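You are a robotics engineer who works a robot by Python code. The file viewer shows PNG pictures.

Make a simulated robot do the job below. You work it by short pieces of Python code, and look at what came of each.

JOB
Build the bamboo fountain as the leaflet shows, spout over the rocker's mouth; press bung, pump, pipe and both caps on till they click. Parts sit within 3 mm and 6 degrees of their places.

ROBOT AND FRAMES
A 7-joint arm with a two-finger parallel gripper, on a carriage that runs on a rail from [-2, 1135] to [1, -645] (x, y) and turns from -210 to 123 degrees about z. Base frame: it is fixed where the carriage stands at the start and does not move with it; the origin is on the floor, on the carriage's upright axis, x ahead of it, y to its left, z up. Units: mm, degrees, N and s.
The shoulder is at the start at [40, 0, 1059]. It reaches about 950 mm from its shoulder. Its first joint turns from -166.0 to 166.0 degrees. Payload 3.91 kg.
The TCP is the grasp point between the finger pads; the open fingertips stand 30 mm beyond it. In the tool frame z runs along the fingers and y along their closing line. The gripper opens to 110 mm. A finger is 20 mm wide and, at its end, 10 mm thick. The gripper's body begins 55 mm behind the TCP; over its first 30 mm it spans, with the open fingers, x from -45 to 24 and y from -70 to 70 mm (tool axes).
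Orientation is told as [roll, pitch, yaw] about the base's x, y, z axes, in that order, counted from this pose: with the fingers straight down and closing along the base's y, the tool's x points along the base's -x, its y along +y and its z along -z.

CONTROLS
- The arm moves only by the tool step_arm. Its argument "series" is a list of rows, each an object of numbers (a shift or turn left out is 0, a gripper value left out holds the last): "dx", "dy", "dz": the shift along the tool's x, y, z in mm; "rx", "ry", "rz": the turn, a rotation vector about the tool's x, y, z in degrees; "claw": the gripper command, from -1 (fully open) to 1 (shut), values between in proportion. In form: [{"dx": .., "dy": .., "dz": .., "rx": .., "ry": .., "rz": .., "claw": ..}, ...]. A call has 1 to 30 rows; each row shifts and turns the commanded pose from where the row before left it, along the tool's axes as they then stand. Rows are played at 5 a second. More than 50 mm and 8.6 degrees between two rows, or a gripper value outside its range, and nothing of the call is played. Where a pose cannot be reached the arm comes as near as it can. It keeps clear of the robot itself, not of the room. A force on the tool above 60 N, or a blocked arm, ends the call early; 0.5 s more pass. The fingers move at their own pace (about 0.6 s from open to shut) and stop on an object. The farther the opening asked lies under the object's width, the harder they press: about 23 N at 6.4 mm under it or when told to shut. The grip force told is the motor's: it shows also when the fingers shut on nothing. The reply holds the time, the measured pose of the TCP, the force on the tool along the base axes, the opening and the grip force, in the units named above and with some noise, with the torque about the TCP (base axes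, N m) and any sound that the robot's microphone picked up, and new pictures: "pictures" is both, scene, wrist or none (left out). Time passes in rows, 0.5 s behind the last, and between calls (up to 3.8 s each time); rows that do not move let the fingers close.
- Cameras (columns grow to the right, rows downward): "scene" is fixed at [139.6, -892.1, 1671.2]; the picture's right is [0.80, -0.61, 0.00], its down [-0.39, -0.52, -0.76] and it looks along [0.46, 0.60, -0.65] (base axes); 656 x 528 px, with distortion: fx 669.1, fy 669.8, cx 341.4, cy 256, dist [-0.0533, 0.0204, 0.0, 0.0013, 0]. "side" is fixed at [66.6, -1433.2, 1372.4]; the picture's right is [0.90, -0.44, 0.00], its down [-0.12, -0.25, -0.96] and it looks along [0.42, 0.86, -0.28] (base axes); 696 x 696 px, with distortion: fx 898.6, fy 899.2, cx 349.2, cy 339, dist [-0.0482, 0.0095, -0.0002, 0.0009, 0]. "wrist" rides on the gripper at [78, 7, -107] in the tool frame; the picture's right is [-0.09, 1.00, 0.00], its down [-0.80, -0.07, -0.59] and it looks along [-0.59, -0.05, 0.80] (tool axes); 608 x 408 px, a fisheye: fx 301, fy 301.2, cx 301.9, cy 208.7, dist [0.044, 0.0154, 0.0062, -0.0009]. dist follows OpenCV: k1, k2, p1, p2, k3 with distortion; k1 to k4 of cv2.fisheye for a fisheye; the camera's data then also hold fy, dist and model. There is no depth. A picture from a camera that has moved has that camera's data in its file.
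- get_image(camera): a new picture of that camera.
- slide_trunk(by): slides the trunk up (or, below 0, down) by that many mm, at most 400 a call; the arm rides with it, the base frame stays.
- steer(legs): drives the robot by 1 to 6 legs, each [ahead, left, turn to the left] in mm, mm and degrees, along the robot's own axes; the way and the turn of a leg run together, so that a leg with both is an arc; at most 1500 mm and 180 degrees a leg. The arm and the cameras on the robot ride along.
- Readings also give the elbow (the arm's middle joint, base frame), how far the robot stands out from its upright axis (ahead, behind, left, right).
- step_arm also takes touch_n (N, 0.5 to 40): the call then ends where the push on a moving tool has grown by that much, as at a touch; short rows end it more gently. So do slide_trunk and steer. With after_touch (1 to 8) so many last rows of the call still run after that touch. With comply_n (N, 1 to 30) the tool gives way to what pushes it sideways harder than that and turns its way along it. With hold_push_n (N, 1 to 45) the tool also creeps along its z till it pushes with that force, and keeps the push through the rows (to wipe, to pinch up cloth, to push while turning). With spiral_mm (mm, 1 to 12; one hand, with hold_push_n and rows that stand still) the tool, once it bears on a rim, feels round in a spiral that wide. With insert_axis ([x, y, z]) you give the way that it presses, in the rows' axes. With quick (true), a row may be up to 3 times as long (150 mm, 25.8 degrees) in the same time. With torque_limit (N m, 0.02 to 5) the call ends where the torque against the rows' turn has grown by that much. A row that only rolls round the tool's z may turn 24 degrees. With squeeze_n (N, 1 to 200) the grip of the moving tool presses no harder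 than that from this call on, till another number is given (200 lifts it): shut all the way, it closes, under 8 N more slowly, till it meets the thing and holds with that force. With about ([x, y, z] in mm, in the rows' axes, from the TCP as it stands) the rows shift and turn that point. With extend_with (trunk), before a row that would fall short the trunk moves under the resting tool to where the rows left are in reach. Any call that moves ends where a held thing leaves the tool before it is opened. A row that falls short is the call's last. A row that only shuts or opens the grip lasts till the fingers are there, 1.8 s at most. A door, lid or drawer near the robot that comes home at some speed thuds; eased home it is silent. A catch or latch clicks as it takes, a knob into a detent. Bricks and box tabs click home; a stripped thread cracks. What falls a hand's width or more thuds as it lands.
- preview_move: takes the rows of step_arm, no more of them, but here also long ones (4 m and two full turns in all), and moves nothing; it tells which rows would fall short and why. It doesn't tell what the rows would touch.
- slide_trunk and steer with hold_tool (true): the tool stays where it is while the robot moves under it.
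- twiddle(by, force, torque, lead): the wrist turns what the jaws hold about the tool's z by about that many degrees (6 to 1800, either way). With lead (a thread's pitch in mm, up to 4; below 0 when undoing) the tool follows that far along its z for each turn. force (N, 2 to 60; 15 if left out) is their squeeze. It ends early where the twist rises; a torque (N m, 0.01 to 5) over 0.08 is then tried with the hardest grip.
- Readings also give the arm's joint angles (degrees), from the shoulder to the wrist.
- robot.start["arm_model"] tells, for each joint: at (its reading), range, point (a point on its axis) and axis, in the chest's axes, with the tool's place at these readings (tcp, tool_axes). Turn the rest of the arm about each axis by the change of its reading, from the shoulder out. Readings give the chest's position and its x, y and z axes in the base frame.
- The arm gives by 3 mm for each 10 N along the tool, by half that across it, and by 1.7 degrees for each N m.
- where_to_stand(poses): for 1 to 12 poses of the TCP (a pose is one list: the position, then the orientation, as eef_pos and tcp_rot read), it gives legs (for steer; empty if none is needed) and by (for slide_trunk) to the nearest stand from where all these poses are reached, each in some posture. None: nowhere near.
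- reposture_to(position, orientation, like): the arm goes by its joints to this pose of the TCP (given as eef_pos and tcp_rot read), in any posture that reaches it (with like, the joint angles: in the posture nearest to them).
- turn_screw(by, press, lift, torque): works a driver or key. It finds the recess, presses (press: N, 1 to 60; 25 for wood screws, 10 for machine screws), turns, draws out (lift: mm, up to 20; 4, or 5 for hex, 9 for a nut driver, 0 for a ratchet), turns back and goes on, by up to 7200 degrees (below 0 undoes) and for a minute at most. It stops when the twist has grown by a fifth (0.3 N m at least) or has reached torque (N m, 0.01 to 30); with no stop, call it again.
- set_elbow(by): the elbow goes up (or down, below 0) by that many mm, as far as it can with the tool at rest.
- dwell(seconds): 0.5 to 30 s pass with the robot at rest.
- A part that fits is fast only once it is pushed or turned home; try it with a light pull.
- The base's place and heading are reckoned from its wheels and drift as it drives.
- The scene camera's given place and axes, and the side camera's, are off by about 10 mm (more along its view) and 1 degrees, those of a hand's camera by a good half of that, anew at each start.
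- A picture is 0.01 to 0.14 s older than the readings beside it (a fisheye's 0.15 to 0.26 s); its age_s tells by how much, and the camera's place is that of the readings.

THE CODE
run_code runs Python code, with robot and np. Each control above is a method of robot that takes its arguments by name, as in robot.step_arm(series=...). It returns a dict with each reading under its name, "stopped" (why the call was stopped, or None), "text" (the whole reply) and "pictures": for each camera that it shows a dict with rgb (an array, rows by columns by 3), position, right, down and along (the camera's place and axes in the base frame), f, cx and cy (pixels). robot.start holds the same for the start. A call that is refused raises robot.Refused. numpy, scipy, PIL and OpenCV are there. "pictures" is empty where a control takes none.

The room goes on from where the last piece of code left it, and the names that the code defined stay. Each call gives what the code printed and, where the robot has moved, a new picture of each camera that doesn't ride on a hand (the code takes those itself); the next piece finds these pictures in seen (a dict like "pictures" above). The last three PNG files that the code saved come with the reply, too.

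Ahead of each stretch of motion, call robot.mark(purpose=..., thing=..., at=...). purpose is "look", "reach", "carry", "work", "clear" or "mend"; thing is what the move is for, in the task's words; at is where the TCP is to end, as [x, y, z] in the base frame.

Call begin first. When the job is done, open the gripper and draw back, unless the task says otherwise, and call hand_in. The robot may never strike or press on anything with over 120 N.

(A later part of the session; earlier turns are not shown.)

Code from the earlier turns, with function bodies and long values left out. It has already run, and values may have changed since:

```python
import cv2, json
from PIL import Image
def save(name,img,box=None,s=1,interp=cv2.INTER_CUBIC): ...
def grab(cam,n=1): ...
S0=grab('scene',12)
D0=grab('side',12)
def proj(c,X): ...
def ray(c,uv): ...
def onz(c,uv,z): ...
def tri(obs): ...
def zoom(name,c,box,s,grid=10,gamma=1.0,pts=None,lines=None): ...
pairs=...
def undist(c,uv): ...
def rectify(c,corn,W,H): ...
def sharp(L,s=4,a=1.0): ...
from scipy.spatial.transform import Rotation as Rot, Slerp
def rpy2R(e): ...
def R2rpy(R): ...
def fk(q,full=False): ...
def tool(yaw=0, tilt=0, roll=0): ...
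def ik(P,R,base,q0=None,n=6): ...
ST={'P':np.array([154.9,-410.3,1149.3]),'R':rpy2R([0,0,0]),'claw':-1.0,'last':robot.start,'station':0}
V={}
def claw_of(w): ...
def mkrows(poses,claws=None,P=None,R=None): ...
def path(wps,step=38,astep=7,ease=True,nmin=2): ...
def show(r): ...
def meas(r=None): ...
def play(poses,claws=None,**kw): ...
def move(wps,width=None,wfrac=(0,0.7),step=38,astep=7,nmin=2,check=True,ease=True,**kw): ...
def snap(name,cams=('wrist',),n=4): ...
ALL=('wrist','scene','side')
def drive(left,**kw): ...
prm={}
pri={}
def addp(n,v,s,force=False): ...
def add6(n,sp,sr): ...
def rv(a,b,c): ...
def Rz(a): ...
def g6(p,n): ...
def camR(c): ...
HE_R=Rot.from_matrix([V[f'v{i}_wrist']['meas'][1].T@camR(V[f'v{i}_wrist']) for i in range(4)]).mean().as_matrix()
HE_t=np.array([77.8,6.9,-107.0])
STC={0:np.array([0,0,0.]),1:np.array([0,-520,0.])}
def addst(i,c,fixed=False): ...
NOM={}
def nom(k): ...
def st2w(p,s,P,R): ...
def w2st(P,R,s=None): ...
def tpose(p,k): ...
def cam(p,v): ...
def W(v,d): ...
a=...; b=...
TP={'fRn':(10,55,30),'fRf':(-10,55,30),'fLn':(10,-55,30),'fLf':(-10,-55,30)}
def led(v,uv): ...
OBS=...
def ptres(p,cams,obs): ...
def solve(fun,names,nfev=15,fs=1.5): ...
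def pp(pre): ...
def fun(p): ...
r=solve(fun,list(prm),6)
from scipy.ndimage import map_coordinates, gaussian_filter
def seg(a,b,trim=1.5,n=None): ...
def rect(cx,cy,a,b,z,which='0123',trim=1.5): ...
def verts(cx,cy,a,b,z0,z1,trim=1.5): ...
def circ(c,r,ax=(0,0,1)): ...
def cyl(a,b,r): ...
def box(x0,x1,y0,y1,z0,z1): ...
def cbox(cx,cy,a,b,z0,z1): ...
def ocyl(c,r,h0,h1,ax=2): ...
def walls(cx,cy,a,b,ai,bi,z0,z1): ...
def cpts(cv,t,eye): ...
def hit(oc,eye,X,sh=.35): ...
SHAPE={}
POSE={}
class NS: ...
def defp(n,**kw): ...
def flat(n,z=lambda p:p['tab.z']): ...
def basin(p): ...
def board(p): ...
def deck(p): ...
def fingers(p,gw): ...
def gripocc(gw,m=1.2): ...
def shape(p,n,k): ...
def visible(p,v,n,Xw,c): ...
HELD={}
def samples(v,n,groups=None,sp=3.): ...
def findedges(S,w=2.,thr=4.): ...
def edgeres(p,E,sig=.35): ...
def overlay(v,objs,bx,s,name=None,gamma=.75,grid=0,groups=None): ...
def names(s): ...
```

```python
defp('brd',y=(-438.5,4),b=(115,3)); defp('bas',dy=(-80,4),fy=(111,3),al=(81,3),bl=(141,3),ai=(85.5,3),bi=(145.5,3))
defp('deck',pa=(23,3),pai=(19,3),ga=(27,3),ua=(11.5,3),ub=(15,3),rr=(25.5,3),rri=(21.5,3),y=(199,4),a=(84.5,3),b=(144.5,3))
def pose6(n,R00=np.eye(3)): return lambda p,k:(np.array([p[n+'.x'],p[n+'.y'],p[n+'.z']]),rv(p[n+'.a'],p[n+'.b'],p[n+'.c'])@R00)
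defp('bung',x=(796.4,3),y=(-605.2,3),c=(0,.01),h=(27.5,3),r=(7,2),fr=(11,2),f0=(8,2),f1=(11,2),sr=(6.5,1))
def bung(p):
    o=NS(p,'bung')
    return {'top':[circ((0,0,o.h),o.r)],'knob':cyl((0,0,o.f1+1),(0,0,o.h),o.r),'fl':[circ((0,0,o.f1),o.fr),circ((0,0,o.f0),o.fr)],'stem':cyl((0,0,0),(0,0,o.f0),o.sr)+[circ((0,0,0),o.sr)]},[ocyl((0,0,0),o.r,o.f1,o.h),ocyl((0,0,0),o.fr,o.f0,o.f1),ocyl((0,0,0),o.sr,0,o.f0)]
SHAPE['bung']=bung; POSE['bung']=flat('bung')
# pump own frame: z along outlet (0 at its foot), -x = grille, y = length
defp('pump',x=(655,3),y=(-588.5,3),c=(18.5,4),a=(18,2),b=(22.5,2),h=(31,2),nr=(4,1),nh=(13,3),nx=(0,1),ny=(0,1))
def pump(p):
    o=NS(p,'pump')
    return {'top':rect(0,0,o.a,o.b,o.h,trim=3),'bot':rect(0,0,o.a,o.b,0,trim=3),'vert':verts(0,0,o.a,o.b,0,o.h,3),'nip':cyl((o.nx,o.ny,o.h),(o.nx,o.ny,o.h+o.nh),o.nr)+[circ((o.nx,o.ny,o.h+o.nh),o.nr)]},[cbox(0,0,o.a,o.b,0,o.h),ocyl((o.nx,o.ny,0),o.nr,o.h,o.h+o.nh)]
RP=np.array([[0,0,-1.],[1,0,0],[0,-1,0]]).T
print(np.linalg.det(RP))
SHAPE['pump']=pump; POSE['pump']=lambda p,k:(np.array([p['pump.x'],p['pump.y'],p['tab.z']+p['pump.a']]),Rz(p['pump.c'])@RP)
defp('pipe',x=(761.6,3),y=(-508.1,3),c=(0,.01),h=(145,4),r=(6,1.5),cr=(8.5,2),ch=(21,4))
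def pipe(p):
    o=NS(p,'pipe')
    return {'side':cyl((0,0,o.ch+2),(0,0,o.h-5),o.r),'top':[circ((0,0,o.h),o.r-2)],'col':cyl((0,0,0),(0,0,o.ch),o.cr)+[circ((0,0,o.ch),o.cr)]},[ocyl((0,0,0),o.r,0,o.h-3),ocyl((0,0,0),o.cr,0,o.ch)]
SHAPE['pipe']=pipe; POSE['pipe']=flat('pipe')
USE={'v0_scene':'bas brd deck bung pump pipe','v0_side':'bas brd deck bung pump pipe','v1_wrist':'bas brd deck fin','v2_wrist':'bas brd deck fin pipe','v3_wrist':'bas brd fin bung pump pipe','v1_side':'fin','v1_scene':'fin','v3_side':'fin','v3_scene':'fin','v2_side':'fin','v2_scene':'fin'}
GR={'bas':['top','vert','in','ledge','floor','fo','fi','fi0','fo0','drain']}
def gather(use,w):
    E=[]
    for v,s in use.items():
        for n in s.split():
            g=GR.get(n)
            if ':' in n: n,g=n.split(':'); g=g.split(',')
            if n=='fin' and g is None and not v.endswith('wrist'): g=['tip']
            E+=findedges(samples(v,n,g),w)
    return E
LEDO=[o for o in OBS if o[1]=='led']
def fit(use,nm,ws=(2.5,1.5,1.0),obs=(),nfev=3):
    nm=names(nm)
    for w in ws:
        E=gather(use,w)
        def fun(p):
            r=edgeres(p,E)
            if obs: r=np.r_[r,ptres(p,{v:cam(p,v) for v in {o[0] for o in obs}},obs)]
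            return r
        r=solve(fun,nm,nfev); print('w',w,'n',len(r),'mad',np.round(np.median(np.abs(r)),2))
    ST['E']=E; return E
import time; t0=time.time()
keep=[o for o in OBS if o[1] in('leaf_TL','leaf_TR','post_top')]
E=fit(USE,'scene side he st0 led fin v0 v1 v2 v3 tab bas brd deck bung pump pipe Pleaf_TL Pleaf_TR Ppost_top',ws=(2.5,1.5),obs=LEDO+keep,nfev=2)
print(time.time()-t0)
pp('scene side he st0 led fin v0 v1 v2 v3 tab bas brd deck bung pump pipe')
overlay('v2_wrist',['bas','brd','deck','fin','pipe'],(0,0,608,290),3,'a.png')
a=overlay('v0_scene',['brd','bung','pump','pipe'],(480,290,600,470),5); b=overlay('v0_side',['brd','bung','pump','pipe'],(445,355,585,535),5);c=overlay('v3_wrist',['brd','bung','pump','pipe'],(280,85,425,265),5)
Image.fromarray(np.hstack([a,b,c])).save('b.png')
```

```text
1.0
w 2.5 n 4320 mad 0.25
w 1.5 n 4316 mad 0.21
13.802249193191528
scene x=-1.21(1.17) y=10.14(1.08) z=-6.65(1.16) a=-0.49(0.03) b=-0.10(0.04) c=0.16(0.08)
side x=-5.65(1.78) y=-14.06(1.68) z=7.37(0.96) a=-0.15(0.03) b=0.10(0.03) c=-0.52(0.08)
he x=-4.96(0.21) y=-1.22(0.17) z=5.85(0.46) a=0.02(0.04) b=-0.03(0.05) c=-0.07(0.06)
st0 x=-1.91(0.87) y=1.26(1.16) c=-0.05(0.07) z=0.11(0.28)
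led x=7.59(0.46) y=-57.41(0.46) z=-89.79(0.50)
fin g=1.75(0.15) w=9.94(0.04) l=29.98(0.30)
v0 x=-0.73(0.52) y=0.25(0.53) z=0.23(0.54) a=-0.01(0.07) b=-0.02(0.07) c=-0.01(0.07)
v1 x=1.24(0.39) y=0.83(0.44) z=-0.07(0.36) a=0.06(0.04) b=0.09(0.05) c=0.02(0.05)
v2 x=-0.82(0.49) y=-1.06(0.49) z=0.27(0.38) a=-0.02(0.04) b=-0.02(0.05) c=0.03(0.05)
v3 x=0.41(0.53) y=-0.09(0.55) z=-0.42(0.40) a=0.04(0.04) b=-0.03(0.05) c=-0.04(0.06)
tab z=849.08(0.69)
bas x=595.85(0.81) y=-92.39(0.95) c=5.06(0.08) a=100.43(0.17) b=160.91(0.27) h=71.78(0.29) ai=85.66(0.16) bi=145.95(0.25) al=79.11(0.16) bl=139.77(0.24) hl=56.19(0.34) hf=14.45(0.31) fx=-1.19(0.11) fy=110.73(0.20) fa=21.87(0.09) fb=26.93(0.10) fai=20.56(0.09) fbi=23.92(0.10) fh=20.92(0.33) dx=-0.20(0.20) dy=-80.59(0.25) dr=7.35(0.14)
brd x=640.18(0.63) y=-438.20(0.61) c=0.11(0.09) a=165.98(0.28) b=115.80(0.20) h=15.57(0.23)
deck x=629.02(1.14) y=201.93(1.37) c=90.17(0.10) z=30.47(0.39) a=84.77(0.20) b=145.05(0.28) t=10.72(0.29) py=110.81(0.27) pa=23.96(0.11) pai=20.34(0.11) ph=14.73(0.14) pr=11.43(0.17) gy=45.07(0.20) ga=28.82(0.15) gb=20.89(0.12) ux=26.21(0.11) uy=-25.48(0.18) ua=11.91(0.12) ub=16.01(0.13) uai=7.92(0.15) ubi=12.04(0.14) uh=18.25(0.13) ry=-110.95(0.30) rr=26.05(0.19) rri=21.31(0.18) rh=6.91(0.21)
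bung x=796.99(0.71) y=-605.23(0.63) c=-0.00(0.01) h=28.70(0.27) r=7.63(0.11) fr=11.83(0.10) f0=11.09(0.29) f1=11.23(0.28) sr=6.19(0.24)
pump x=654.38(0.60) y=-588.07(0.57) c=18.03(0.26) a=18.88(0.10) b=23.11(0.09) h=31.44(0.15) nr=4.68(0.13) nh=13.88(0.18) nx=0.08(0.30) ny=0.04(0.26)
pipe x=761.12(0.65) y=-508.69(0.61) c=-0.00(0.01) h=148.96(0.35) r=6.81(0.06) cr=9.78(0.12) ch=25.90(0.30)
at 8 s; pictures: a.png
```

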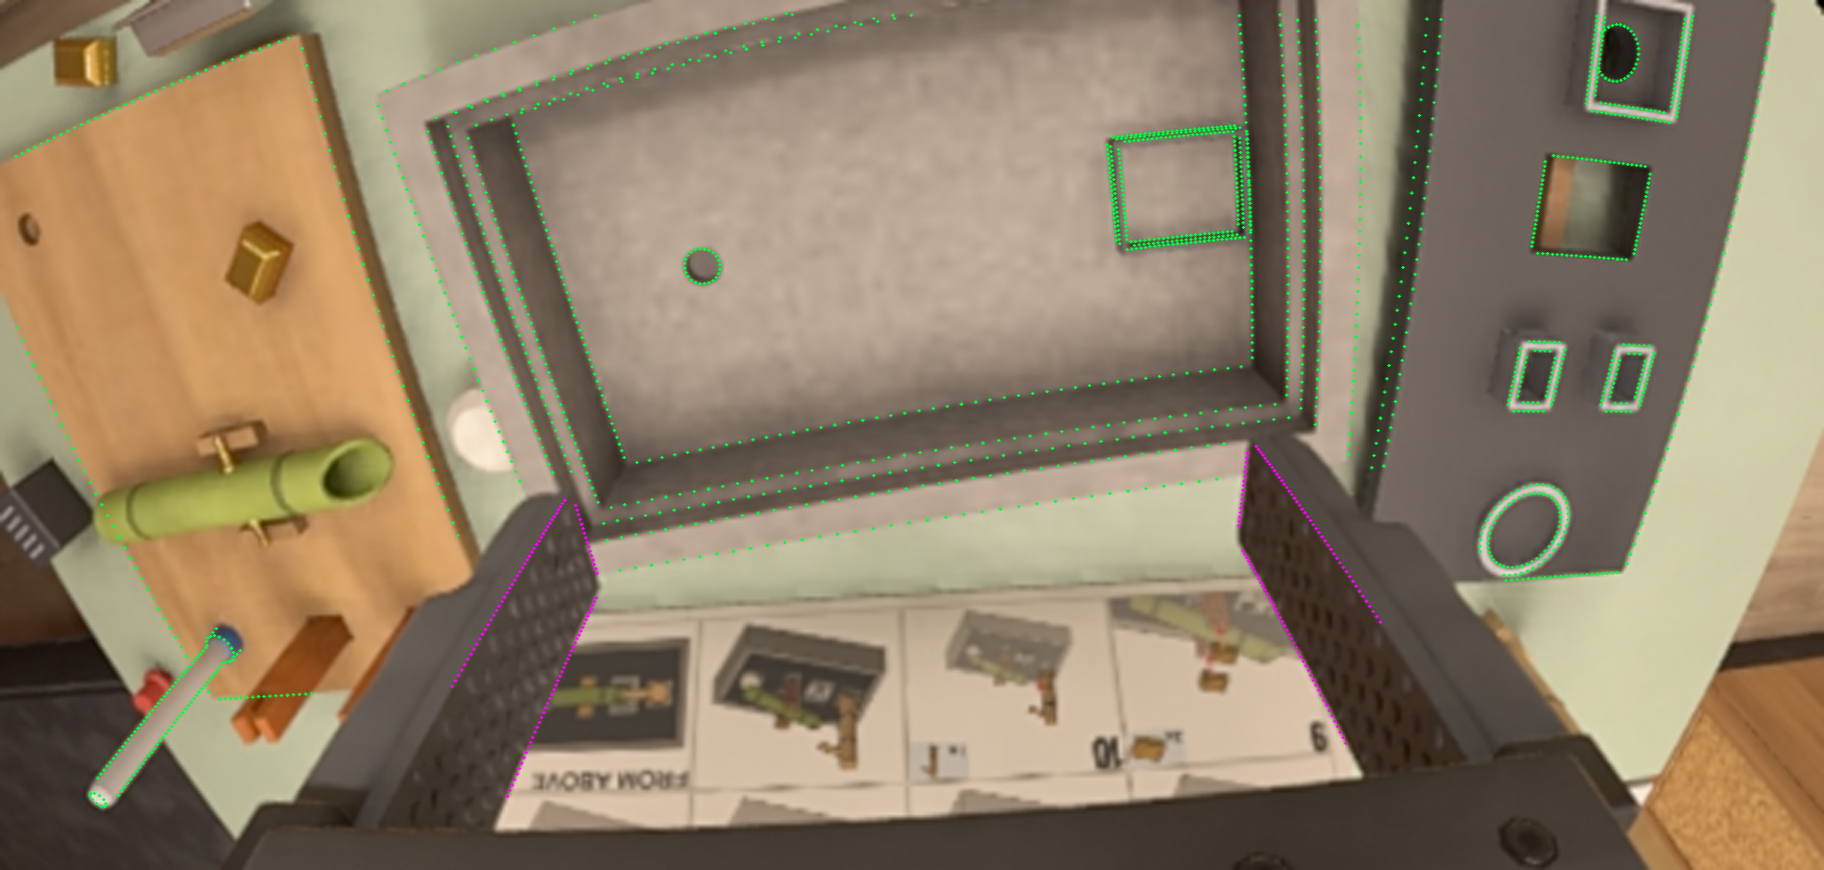

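```python
def tcp_for(tip,R,d=30): return np.array(tip,float)-d*R[:,2]
def wmove(wps,**kw):
    return move([w2st(p,R) for p,R in wps],**kw)
def see(k,cams=ALL):
    snap(k,cams); nom(k); return k
Rb=tool(-8,10)
ST['P']=np.array([600.8,-610.3,1121.7]); ST['R']=tool(0,0)
robot.mark(purpose='reach',thing='bung',at=list(tcp_for((797,-605,863.5),Rb)))
wmove([(np.array([700,-612,1070.]),tool(-4,6)),(tcp_for((797,-605.2,863.5),Rb,30+55),Rb)],width=40)
see('v4')
a=overlay('v4_wrist',['brd','bung','pump','pipe','fin'],(150,0,500,290),4,'a.png')
```

```text
t 10.5 pos [782.1, -602.2, 948.8] rot [0.0, -9.8, -8.0] F [1.0, -0.5, -0.7] T [0.02, -0.03, -0.01] grip 39.9 0.1 q [4.6, 62.1, -4.5, 42.6, 4.0, 65.7, 0.4] stopped None
   extra {"joints allow a turn about the tool's z of": [180.0, -190.0]}
   >> joints allow a turn about the tool's z of: [180.0, -190.0]
   err [-0.3  0.9  1.6] [ 0.03  0.2  -0.  ]
at 11 s; pictures: scene, side, a.png
```

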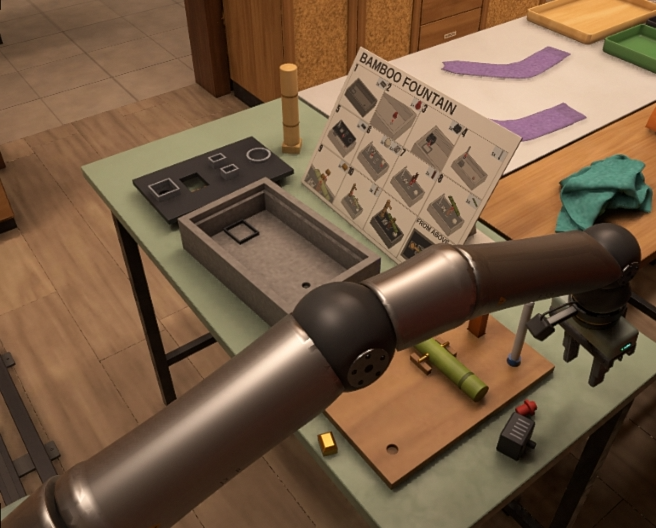

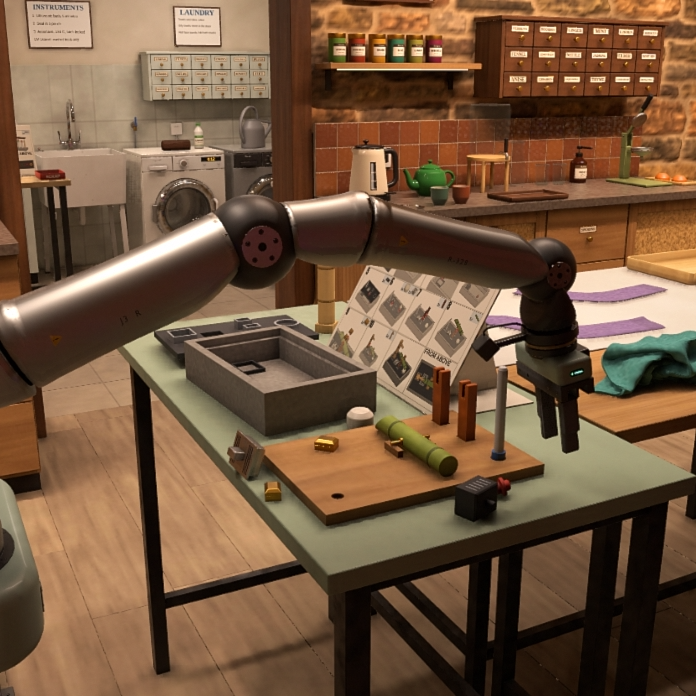

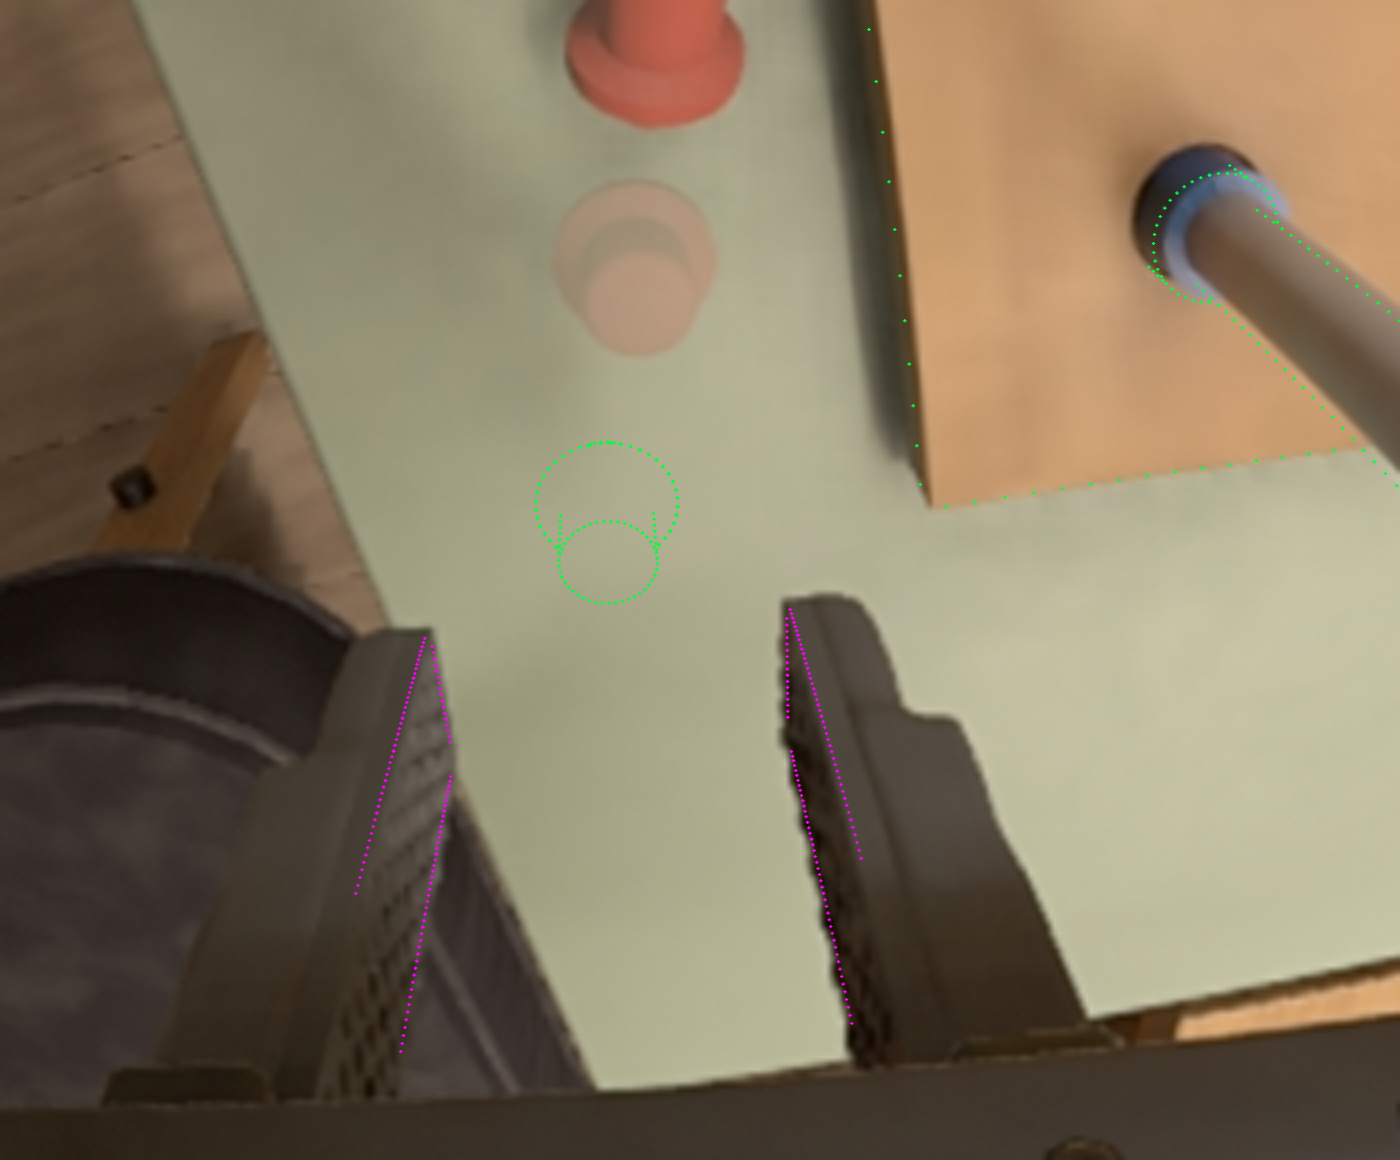

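```python
def snap(name,cams=('wrist',),n=4):
    robot.get_image(camera=cams[0])
    for c in cams:
        p=grab(c,n); ims=p.pop('ims'); d=np.abs(ims[0]-ims[-1]).mean(2); 
        if (d>25).sum()>30: print('changed between frames',c,(d>25).sum())
        p['station']=ST['station']; p['cmd']=(ST['P'].copy(),ST['R'].copy()); p['meas']=meas(); p['cam']=c; p['gw']=ST['last']['grip_width']
        V[name+'_'+c]=p
    return V[name+'_'+cams[0]]
see('v5'); print(V['v5_wrist']['position'],V['v4_wrist']['position'],V['v5_wrist']['age_s'])
zoom('a.png',V['v5_wrist'],(150,0,500,200),4,20,.8)
a=zoom(None,V['v5_scene'],(485,370,595,470),8,10,0.6); b=zoom(None,V['v5_side'],(445,440,555,540),8,10,0.6)
Image.fromarray(np.hstack([a,b])).save('b.png')
for c in('scene','side'):
    d=np.abs(V['v5_'+c]['rgb']-V['v4_'+c]['rgb']).mean(2); print(c,(d>15).sum())
```

```text
[ 690.6 -582.1 1039.8] [ 690.6 -582.1 1039.8] 0.213
scene 0
side 0
at 11 s; pictures: a.png, b.png
```

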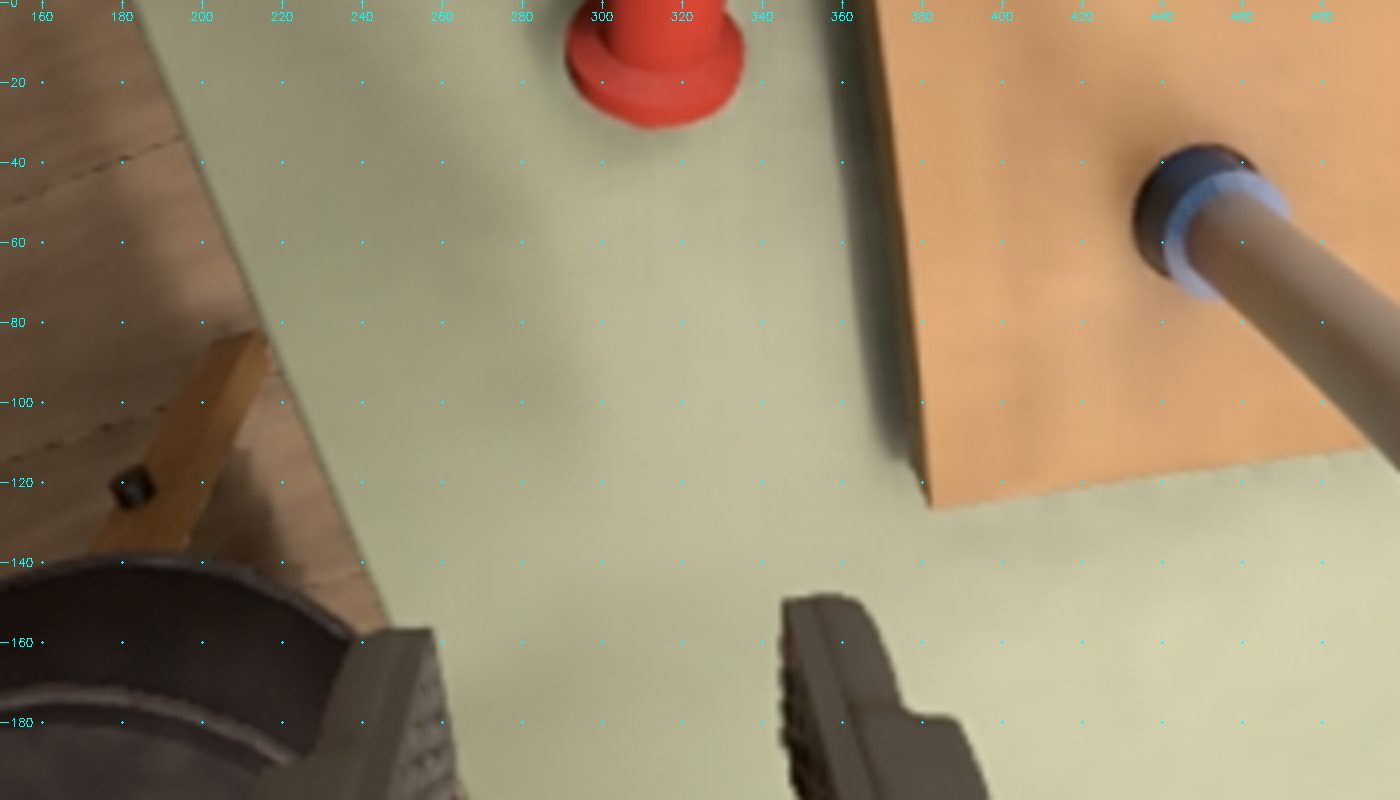

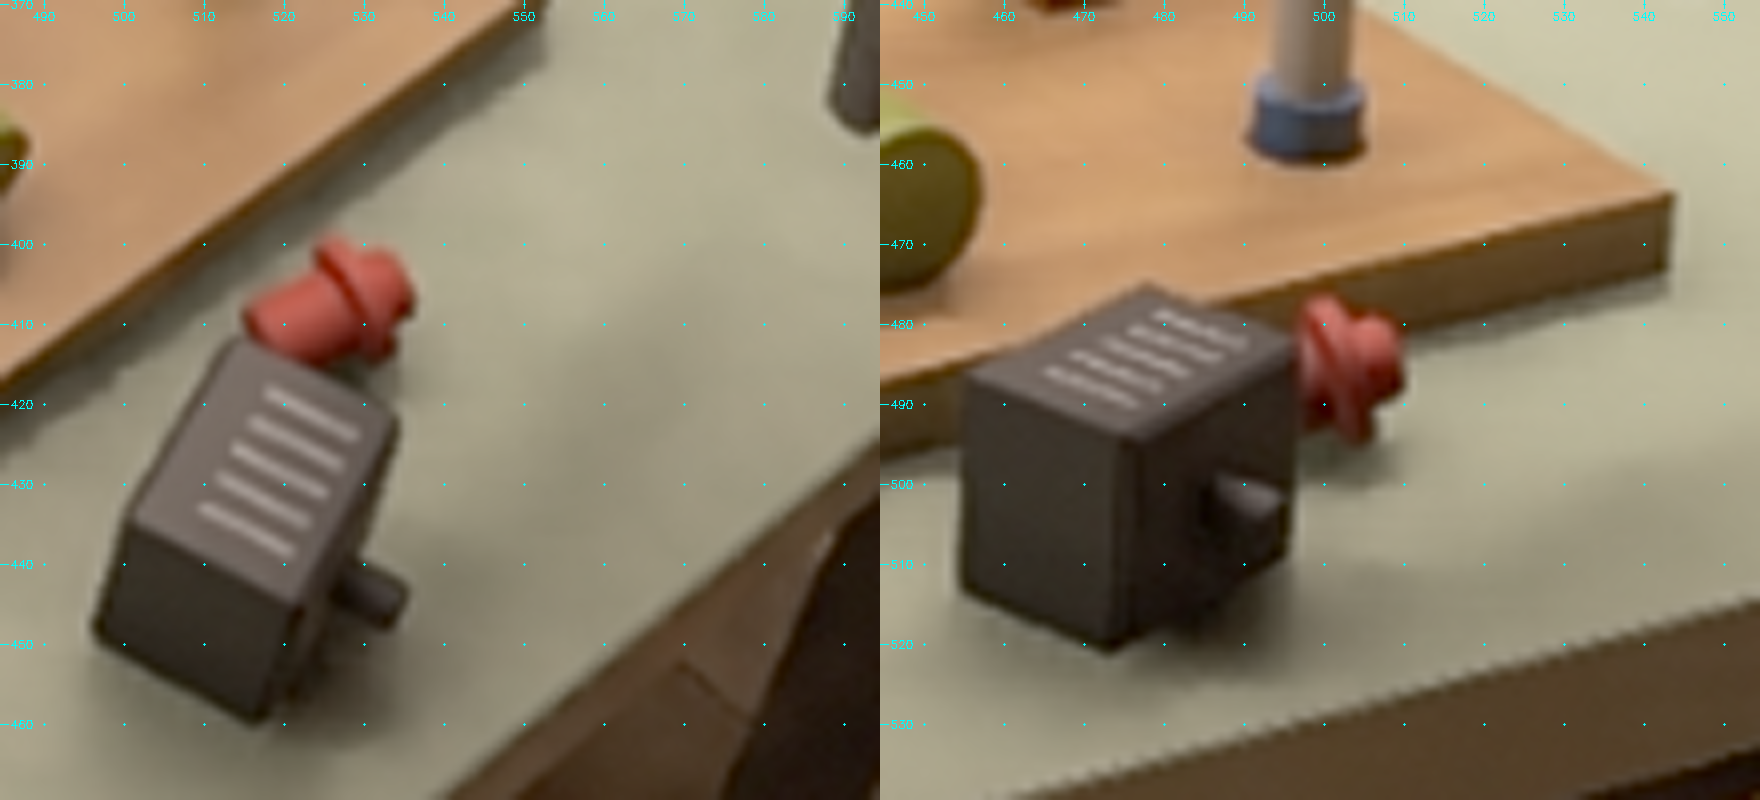

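```python
r=robot.dwell(seconds=1.0); ST['last']=r; show(r)
see('v6'); print(V['v6_wrist']['position'])
for c in ALL:
    d=np.abs(V['v5_'+c]['rgb']-V['v6_'+c]['rgb']).mean(2); print(c,(d>15).sum())
a=zoom(None,V['v6_scene'],(485,370,595,470),8,10,0.6); b=zoom(None,V['v6_side'],(445,440,555,540),8,10,0.6)
Image.fromarray(np.hstack([a,b])).save('b.png')
zoom('a.png',V['v6_wrist'],(150,0,500,200),4,20,.8)
```

```text
t 11.9 pos [781.9, -602.4, 948.7] rot [0.0, -9.8, -8.0] F [0.8, 0.5, -0.1] T [0.02, -0.03, 0.02] grip 39.9 0.1 q [4.6, 62.0, -4.5, 42.8, 4.0, 65.5, 0.3] stopped None
   extra {'mean force': [-0.34, 0.33, -0.02]}
   >> mean force: [-0.34, 0.33, -0.02]
changed between frames wrist 412
[ 690.6 -582.1 1039.9]
wrist 3248
scene 18
side 56
at 12 s; pictures: scene, side, b.png, a.png
```

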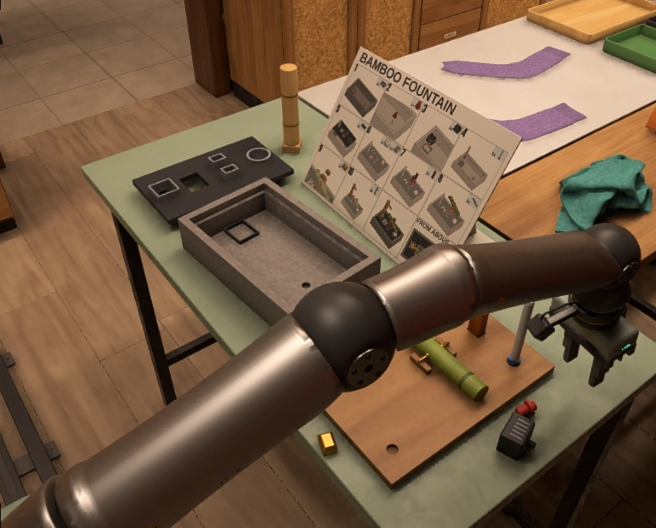

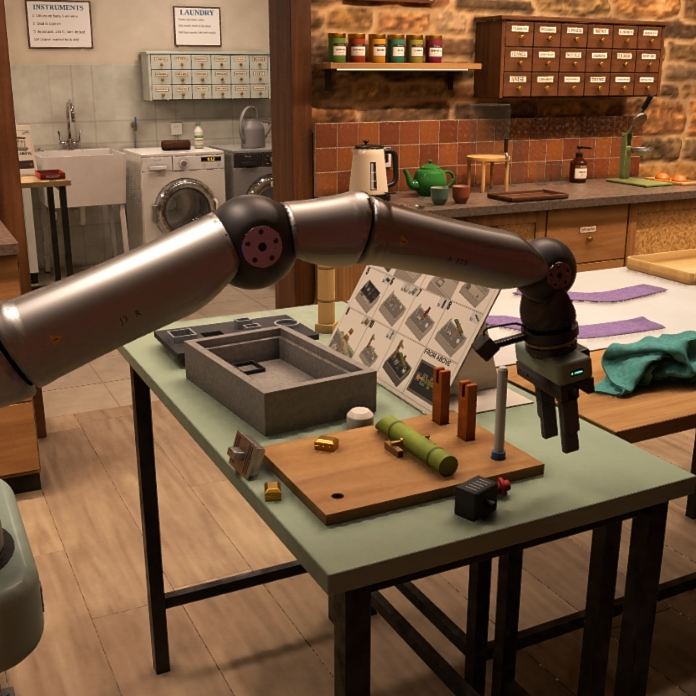

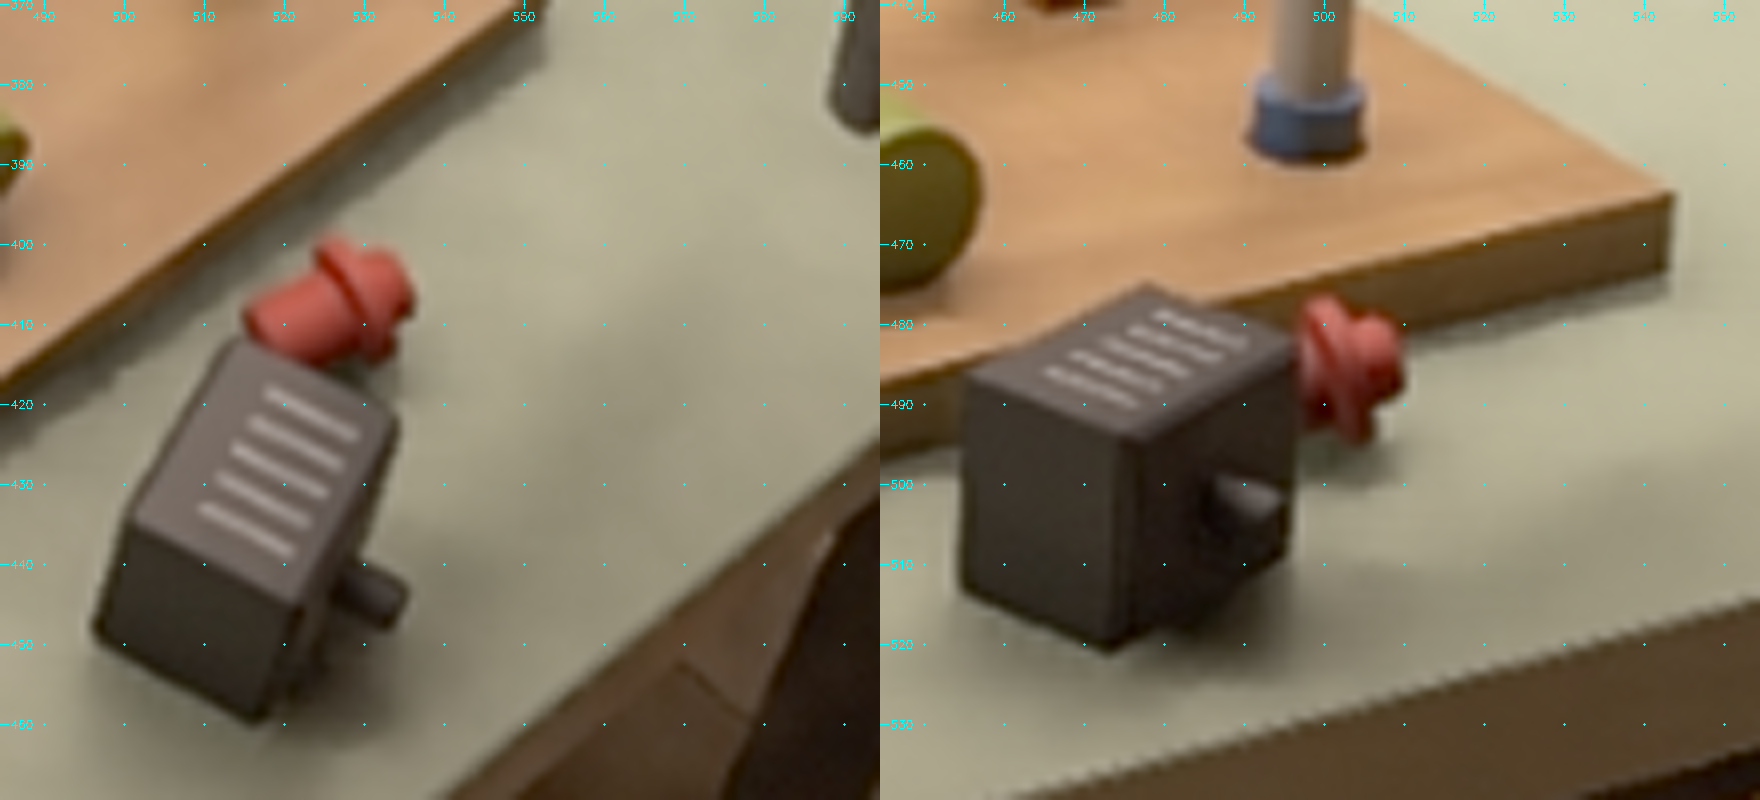

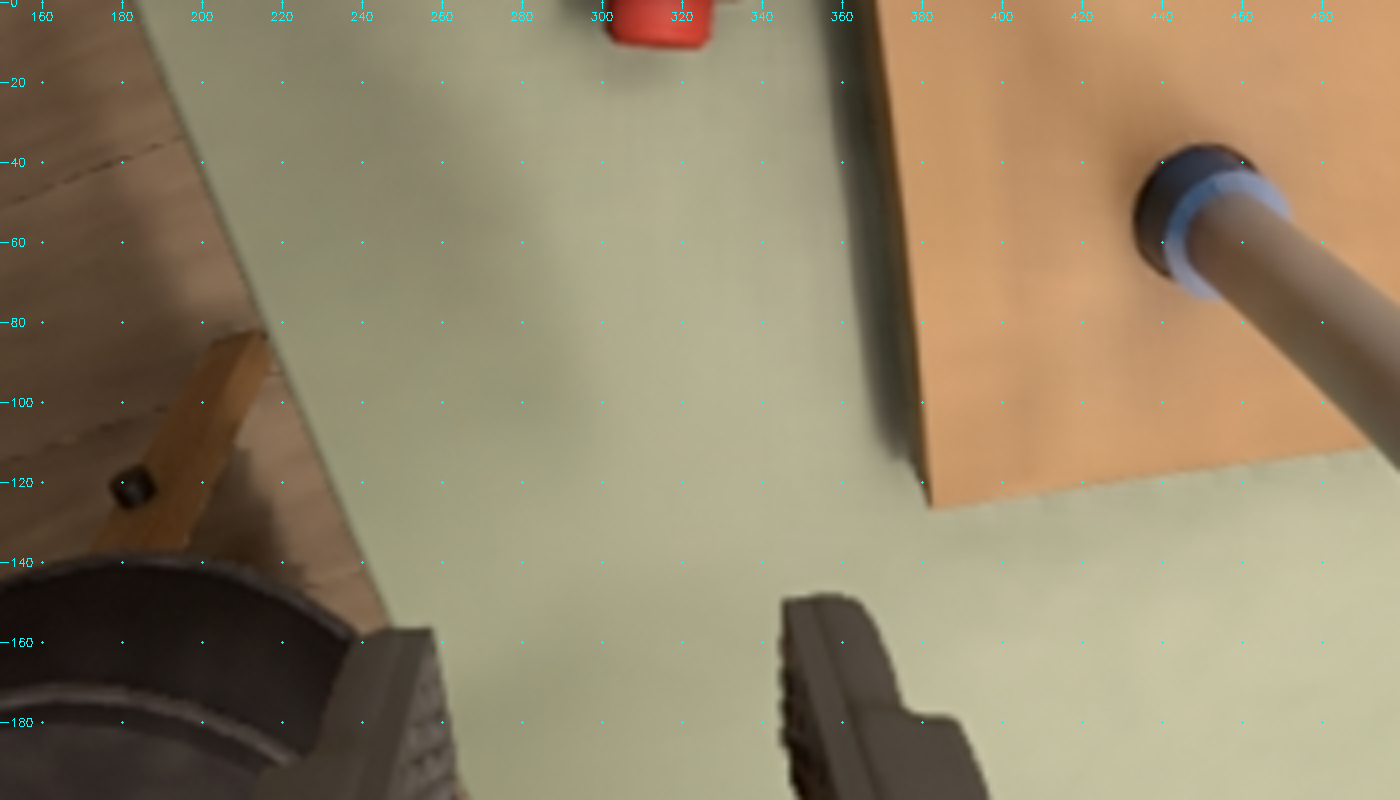

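```python
def snap(name,cams=('wrist',),n=3):
    robot.get_image(camera=cams[0])
    for c in cams:
        p=grab(c,n); ims=p.pop('ims'); p['rgb']=np.median(np.array(ims),0); d=np.abs(ims[0]-ims[-1]).mean(2)
        if (d>25).sum()>30: print('changed between frames',c,(d>25).sum())
        p['station']=ST['station']; p['cmd']=(ST['P'].copy(),ST['R'].copy()); p['meas']=meas(); p['cam']=c; p['gw']=ST['last']['grip_width']
        V[name+'_'+c]=p
    return V[name+'_'+cams[0]]
def vi(k): return int(k[1:])
TL={}  # timeline: name -> list of (first view index, pose function or None)
def setpose(n,k0,f):
    if n not in TL: TL[n]=[(0,POSE.get(n))]
    TL[n]=[e for e in TL[n] if e[0]<k0]+[(k0,f)]
    def g(p,k,n=n):
        f=[e for e in TL[n] if e[0]<=vi(k)][-1][1]
        return None if f is None else f(p,k)
    POSE[n]=g
X,e=tri([(cam(prm,'v6_scene'),(528.3,406.3)),(cam(prm,'v6_side'),(501.5,485.7))]); print(X,e)
defp('bung',f0=(8,1),f1=(11.5,1))
defp('bl',x=(X[0],4),y=(X[1],4),z=(X[2],2),c=(-5,10),t=(14,4))
def blpose(n):
    def f(p,k):
        R=Rz(p[n+'.c'])@rv(0,-90-p[n+'.t'],0); return np.array([p[n+'.x'],p[n+'.y'],p[n+'.z']])-10*R[:,2],R
    return f
setpose('bung',4,blpose('bl'))
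fit({'v6_wrist':'brd fin'},'v6',ws=(2.5,1.5))
USE.update({'v6_wrist':'brd fin bung pipe','v6_scene':'bung fin','v6_side':'bung fin'})
fit({k:USE[k] for k in('v6_wrist','v6_scene','v6_side')},'bl',ws=(2.5,1.5))
E=fit(USE,'scene side he st0 led fin v0 v1 v2 v3 v6 tab bas brd deck bung bl pump pipe Pleaf_TL Pleaf_TR Ppost_top',ws=(1.5,),obs=LEDO+keep,nfev=2)
pp('he fin v6 tab bas brd bung bl pump pipe')
a=overlay('v6_scene',['bung','pump'],(490,385,550,465),9); b=overlay('v6_side',['bung','pump'],(448,455,520,535),9); c=overlay('v6_wrist',['bung','pump'],(280,0,345,80),9)
Image.fromarray(np.hstack([a,b,c])).save('b.png')
B=np.array([0,-520,1059.])
for yw in(0,15,30):
    R=tool(yw,82); print(yw,ik(tcp_for((472,-170,861),R),R,B,q0=[-50,30,0,120,0,-60,0]))
for yw in(0,-20,-40):
    R=tool(yw,-22); print(yw,ik(tcp_for((603,-173,870),R),R,B))
```

```text
[ 716.97 -578.79  861.47] [array([0., 0.]), array([-0., -0.])]
w 2.5 n 139 mad 1.67
w 1.5 n 132 mad 1.32
w 2.5 n 335 mad 1.03
w 1.5 n 309 mad 0.87
w 1.5 n 4631 mad 0.19
he x=-5.93(0.11) y=-1.31(0.12) z=7.59(0.33) a=0.01(0.03) b=-0.05(0.05) c=-0.07(0.04)
fin g=0.96(0.05) w=9.80(0.03) l=29.92(0.30)
v6 x=-0.27(0.43) y=-0.44(0.43) z=-0.35(0.39) a=0.01(0.06) b=0.02(0.06) c=-0.05(0.06)
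tab z=848.84(0.56)
bas x=596.42(0.65) y=-93.60(0.72) c=5.12(0.07) a=100.13(0.13) b=160.32(0.20) h=71.73(0.26) ai=85.38(0.13) bi=145.40(0.19) al=79.06(0.14) bl=139.55(0.19) hl=55.27(0.31) hf=14.31(0.29) fx=-1.08(0.11) fy=110.38(0.16) fa=21.69(0.09) fb=26.76(0.10) fai=20.81(0.09) fbi=23.85(0.09) fh=21.29(0.31) dx=-0.15(0.20) dy=-80.23(0.22) dr=7.37(0.14)
brd x=640.93(0.46) y=-438.18(0.46) c=0.15(0.07) a=165.47(0.22) b=115.40(0.15) h=15.69(0.21)
bung x=797.30(0.52) y=-604.67(0.45) c=-0.00(0.01) h=28.85(0.21) r=7.61(0.11) fr=11.80(0.10) f0=7.57(0.20) f1=11.55(0.19) sr=6.39(0.15)
bl x=717.43(0.46) y=-578.61(0.48) z=859.92(0.58) c=-13.66(0.74) t=11.16(0.66)
pump x=655.26(0.44) y=-587.52(0.43) c=18.28(0.25) a=18.86(0.09) b=23.04(0.09) h=31.18(0.14) nr=4.67(0.13) nh=14.00(0.17) nx=-0.03(0.30) ny=-0.12(0.26)
pipe x=761.49(0.46) y=-508.36(0.44) c=0.00(0.01) h=148.75(0.28) r=6.84(0.04) cr=9.84(0.07) ch=26.07(0.27)
0 (np.float64(0.0), array([-55.,  55.,   6., 120.,  59., -83.,  -7.]))
15 (np.float64(0.0), array([-53.,  54.,   1., 128.,  39., -84.,   0.]))
30 (np.float64(0.0), array([-47.,  53.,  -2., 133.,  16., -87.,   3.]))
0 (np.float64(0.0), array([-31.,  76., -12.,  26.,  22.,  99.,  25.]))
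-20 (np.float64(0.0), array([-29.,  68.,  -9.,  41.,  24.,  88.,  40.]))
-40 (np.float64(0.0), array([-28.,  62.,  -8.,  54.,  28.,  77.,  55.]))
at 12 s; pictures: b.png
```

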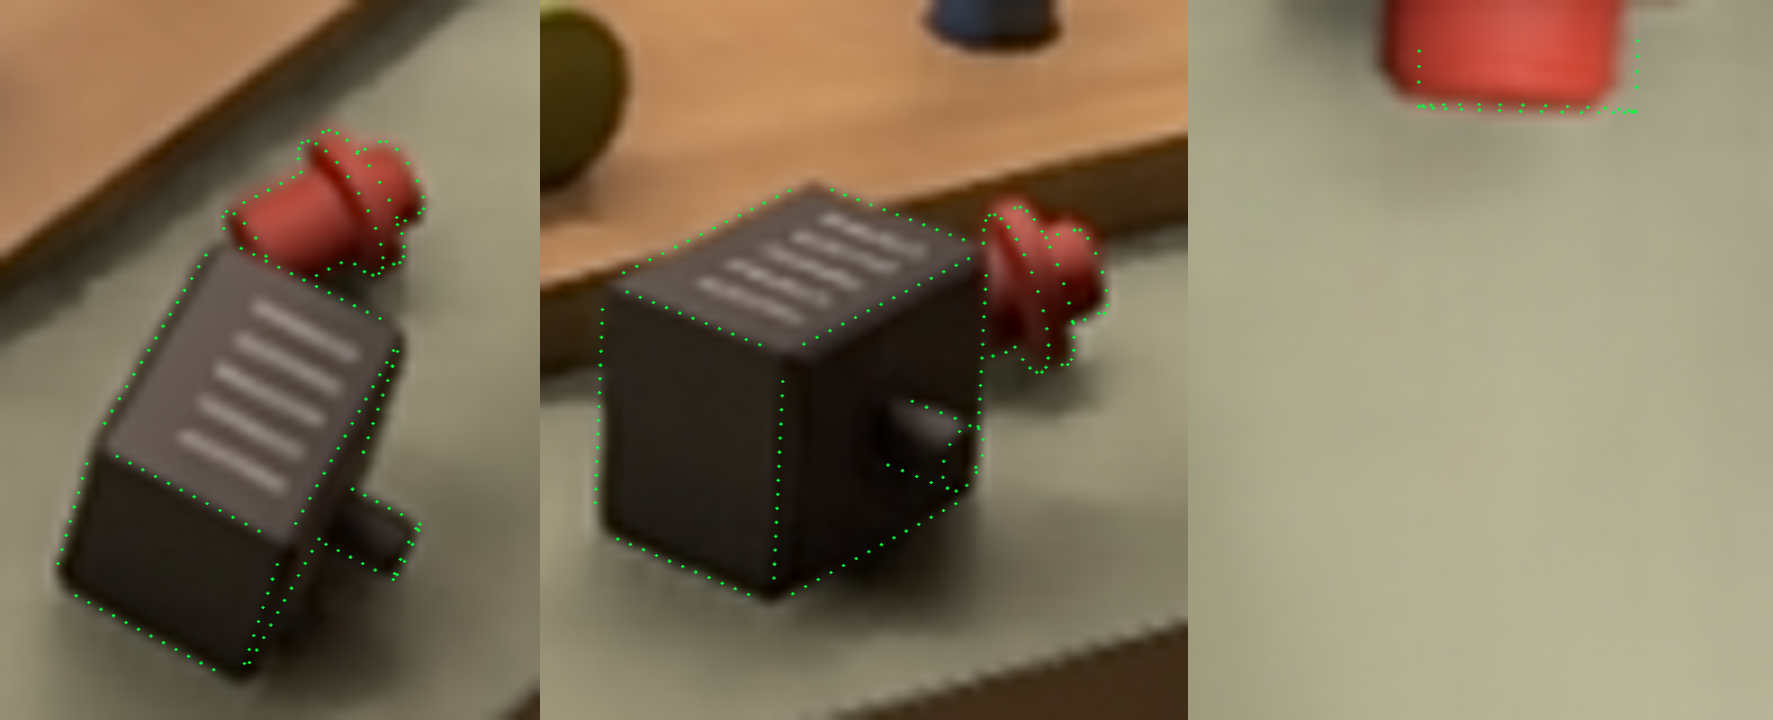

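```python
c=cam(prm,'v6_wrist'); P,R=tpose(prm,'v6')
def toolpt(k,uv,ax,val):
    c=cam(prm,k+'_wrist'); P,R=tpose(prm,k); e=R.T@(c['position']-P); d=R.T@ray(c,uv)[0]; return e+d*(val-e[ax])/d[ax]
for uv in[(367,152),(375,177),(388,179),(346,149.5)]:
    print(uv,toolpt('v6',uv,0,10),toolpt('v6',uv,0,12))
def gripper_pts(gw):
    pts=[]
    def surf(x0,x1,y0,y1,z0,z1,s=2.5):
        g=np.stack(np.meshgrid(*[np.linspace(a,b,max(2,int((b-a)/s)+1)) for a,b in((x0,x1),(y0,y1),(z0,z1))]),-1).reshape(-1,3)
        m=(np.isclose(g[:,0],x0)|np.isclose(g[:,0],x1)|np.isclose(g[:,1],y0)|np.isclose(g[:,1],y1)|np.isclose(g[:,2],z0)|np.isclose(g[:,2],z1)); pts.append(g[m])
    h=gw/2+.9
    for s in(-1,1):
        surf(-10,10,*sorted([s*h,s*(h+10)]),8,30); surf(-12,12,*sorted([s*h,s*(h+15)]),-55,8)
    surf(-45,24,-70,70,-85,-55,6); surf(-45,45,-60,60,-130,-85,8); surf(24,100,-22,35,-150,-88,8); surf(-45,45,-45,45,-260,-130,12)
    return np.concatenate(pts)
def sdist(oc,X):
    if oc[0]=='box':
        q=np.maximum(oc[1]-X,X-oc[2]); return np.linalg.norm(np.maximum(q,0),axis=1)+np.minimum(q.max(1),0)
    _,c,r,h0,h1,ax=oc; o=[i for i in range(3) if i!=ax]
    q=np.stack([np.linalg.norm(X[:,o]-c[o],axis=1)-r,np.maximum(h0-X[:,ax],X[:,ax]-h1)],1); return np.linalg.norm(np.maximum(q,0),axis=1)+np.minimum(q.max(1),0)
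GP={}
def clear(P,R,gw,skip=(),k='v999',extra=None):
    if gw not in GP: GP[gw]=gripper_pts(gw)
    G=GP[gw] if extra is None else extra
    X=G@R.T+P; out={}
    out['table']=sdist(box(432,1100,-655,460,800,prm['tab.z']),X).min()
    for n in SHAPE:
        if n in skip: continue
        ps=POSE[n](prm,k)
        if ps is None: continue
        Y=(X-ps[0])@ps[1]; out[n]=min(sdist(oc,Y).min() for oc in SHAPE[n](prm)[1])
    return {a:round(float(b),1) for a,b in out.items() if b<40}
Pb,Rbg=POSE['bung'](prm,'v6'); ax=Rbg[:,2]
res=[]
for yaw in(-14,-8,-3,2):
  for tilt in(0,4,8):
    for lat in(-2,-1,0):
      for al in(23.5,25):
        R=tool(yaw,tilt); tip=Pb+al*ax+lat*R[:,1]; tip[2]=853
        d=clear(tcp_for(tip,R),R,20,skip=('bas','deck')); res.append((min(d.values()),yaw,tilt,lat,al,d))
for x in sorted(res,key=lambda x:-x[0])[:8]: print(x)
for e,f in((( 457,129),None),):
    print(onz(cam(prm,'v1_wrist'),[(96,115),(200,92.5),(400,75),(560,80)],849), onz(cam(prm,'v3_wrist'),[(259,0),(296,270)],849))
```

```text
(367, 152) [10.   30.45 24.55] [12.   29.64 20.55]
(375, 177) [10.   29.49  2.04] [12.   28.72 -1.24]
(388, 179) [10.   34.32 -0.07] [12.   33.39 -3.28]
(346, 149.5) [10.   21.18 28.51] [12.   20.68 24.37]
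(1.0, -8, 4, -2, 25, {'table': 3.5, 'brd': 1.5, 'bung': 1.0, 'pump': 1.0, 'pipe': 4.6})
(1.0, -3, 8, -1, 25, {'table': 2.8, 'brd': 1.2, 'bung': 1.6, 'pump': 1.0, 'pipe': 15.2})
(0.9, -14, 0, -2, 25, {'table': 4.2, 'brd': 0.9, 'bung': 1.2, 'pump': 1.2, 'pipe': 4.2})
(0.9, -3, 4, -1, 25, {'table': 3.5, 'brd': 1.3, 'bung': 0.9, 'pump': 3.1, 'pipe': 9.0})
(0.8, -3, 4, -2, 25, {'table': 3.5, 'brd': 2.3, 'bung': 0.8, 'pump': 2.8, 'pipe': 9.1})
(0.7, -8, 4, -2, 23.5, {'table': 3.5, 'brd': 1.8, 'bung': 0.7, 'pump': 2.3, 'pipe': 3.5})
(0.7, -8, 8, -1, 23.5, {'table': 2.8, 'brd': 0.7, 'bung': 1.2, 'pump': 0.7, 'pipe': 8.4})
(0.6, -3, 8, -2, 25, {'table': 2.8, 'brd': 2.2, 'bung': 1.0, 'pump': 0.6, 'pipe': 15.3})
[[ 432.48 -651.46  849.  ]
 [ 430.72 -475.44  849.  ]
 [ 430.14 -210.01  849.  ]
 [ 425.16   59.02  849.  ]] [[ 510.17 -650.6   849.  ]
 [ 943.96 -651.05  849.  ]]
at 12 s; pictures: none, as the robot has not moved
```

```python
def gripper_pts(gw):
    pts=[]
    def surf(x0,x1,y0,y1,z0,z1,s=2.5):
        g=np.stack(np.meshgrid(*[np.linspace(a,b,max(2,int((b-a)/s)+1)) for a,b in((x0,x1),(y0,y1),(z0,z1))]),-1).reshape(-1,3)
        m=(np.isclose(g[:,0],x0)|np.isclose(g[:,0],x1)|np.isclose(g[:,1],y0)|np.isclose(g[:,1],y1)|np.isclose(g[:,2],z0)|np.isclose(g[:,2],z1)); pts.append(g[m])
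    h=gw/2+.7
    for s in(-1,1):
        surf(-10,10,*sorted([s*h,s*(h+10)]),1,30); surf(-12,12,*sorted([s*h,s*(h+14.5)]),-55,1)
    surf(-45,24,-70,70,-85,-55,6); surf(-45,45,-60,60,-130,-85,8); surf(24,100,-22,35,-150,-88,8); surf(-45,45,-45,45,-260,-130,12)
    return np.concatenate(pts)
GP={}
def pathclear(wps,gw,skip=(),extra=None):
    poses=path([w2st(p,R) for p,R in wps],step=15,astep=4); out={}
    for P,R in poses:
        P,R=st2w(prm,ST['station'],P,R)
        for a,b in clear(P,R,gw,skip,extra=extra).items(): out[a]=min(out.get(a,99),b)
    return out
Rb=tool(-5,6); tip=Pb+24.5*ax-1.2*Rb[:,1]; tip[2]=853; print(tip,clear(tcp_for(tip,Rb),Rb,20))
wps=[(np.array([735,-592,950.]),tool(-6,8)),(tcp_for(tip,Rb)+[0,0,45],Rb)]
print(pathclear(wps,40))
robot.mark(purpose='mend',thing='bung',at=list(tcp_for(tip,Rb)))
wmove(wps,width=20,step=30)
see('v7')
fit({'v7_wrist':'brd fin:tip,near pump'},'v7',ws=(2.5,1.5))
overlay('v7_wrist',['brd','bung','pump','pipe','fin'],(180,0,480,240),5,'a.png')
```

```text
[ 703.5  -576.45  853.  ] {'table': 3.1, 'brd': 1.4, 'bung': 1.2, 'pump': 2.0, 'pipe': 9.4}
{'pipe': 4.4, 'pump': 11.5, 'bung': 32.0, 'brd': 32.4}
t 13.5 pos [701.3, -576.7, 929.3] rot [-0.1, -6.0, -4.9] F [-0.7, -0.9, 0.4] T [-0.03, 0.0, 0.02] grip 19.9 0.0 q [2.7, 48.9, -3.7, 71.4, 3.3, 53.8, -1.9] stopped None
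   extra {"joints allow a turn about the tool's z of": [200.0, -200.0]}
   >> joints allow a turn about the tool's z of: [200.0, -200.0]
   err [ 0.9 -0.5  1.5] [-0.1   0.01  0.09]
w 2.5 n 232 mad 0.33
w 1.5 n 214 mad 0.33
at 13 s; pictures: scene, side, a.png
```

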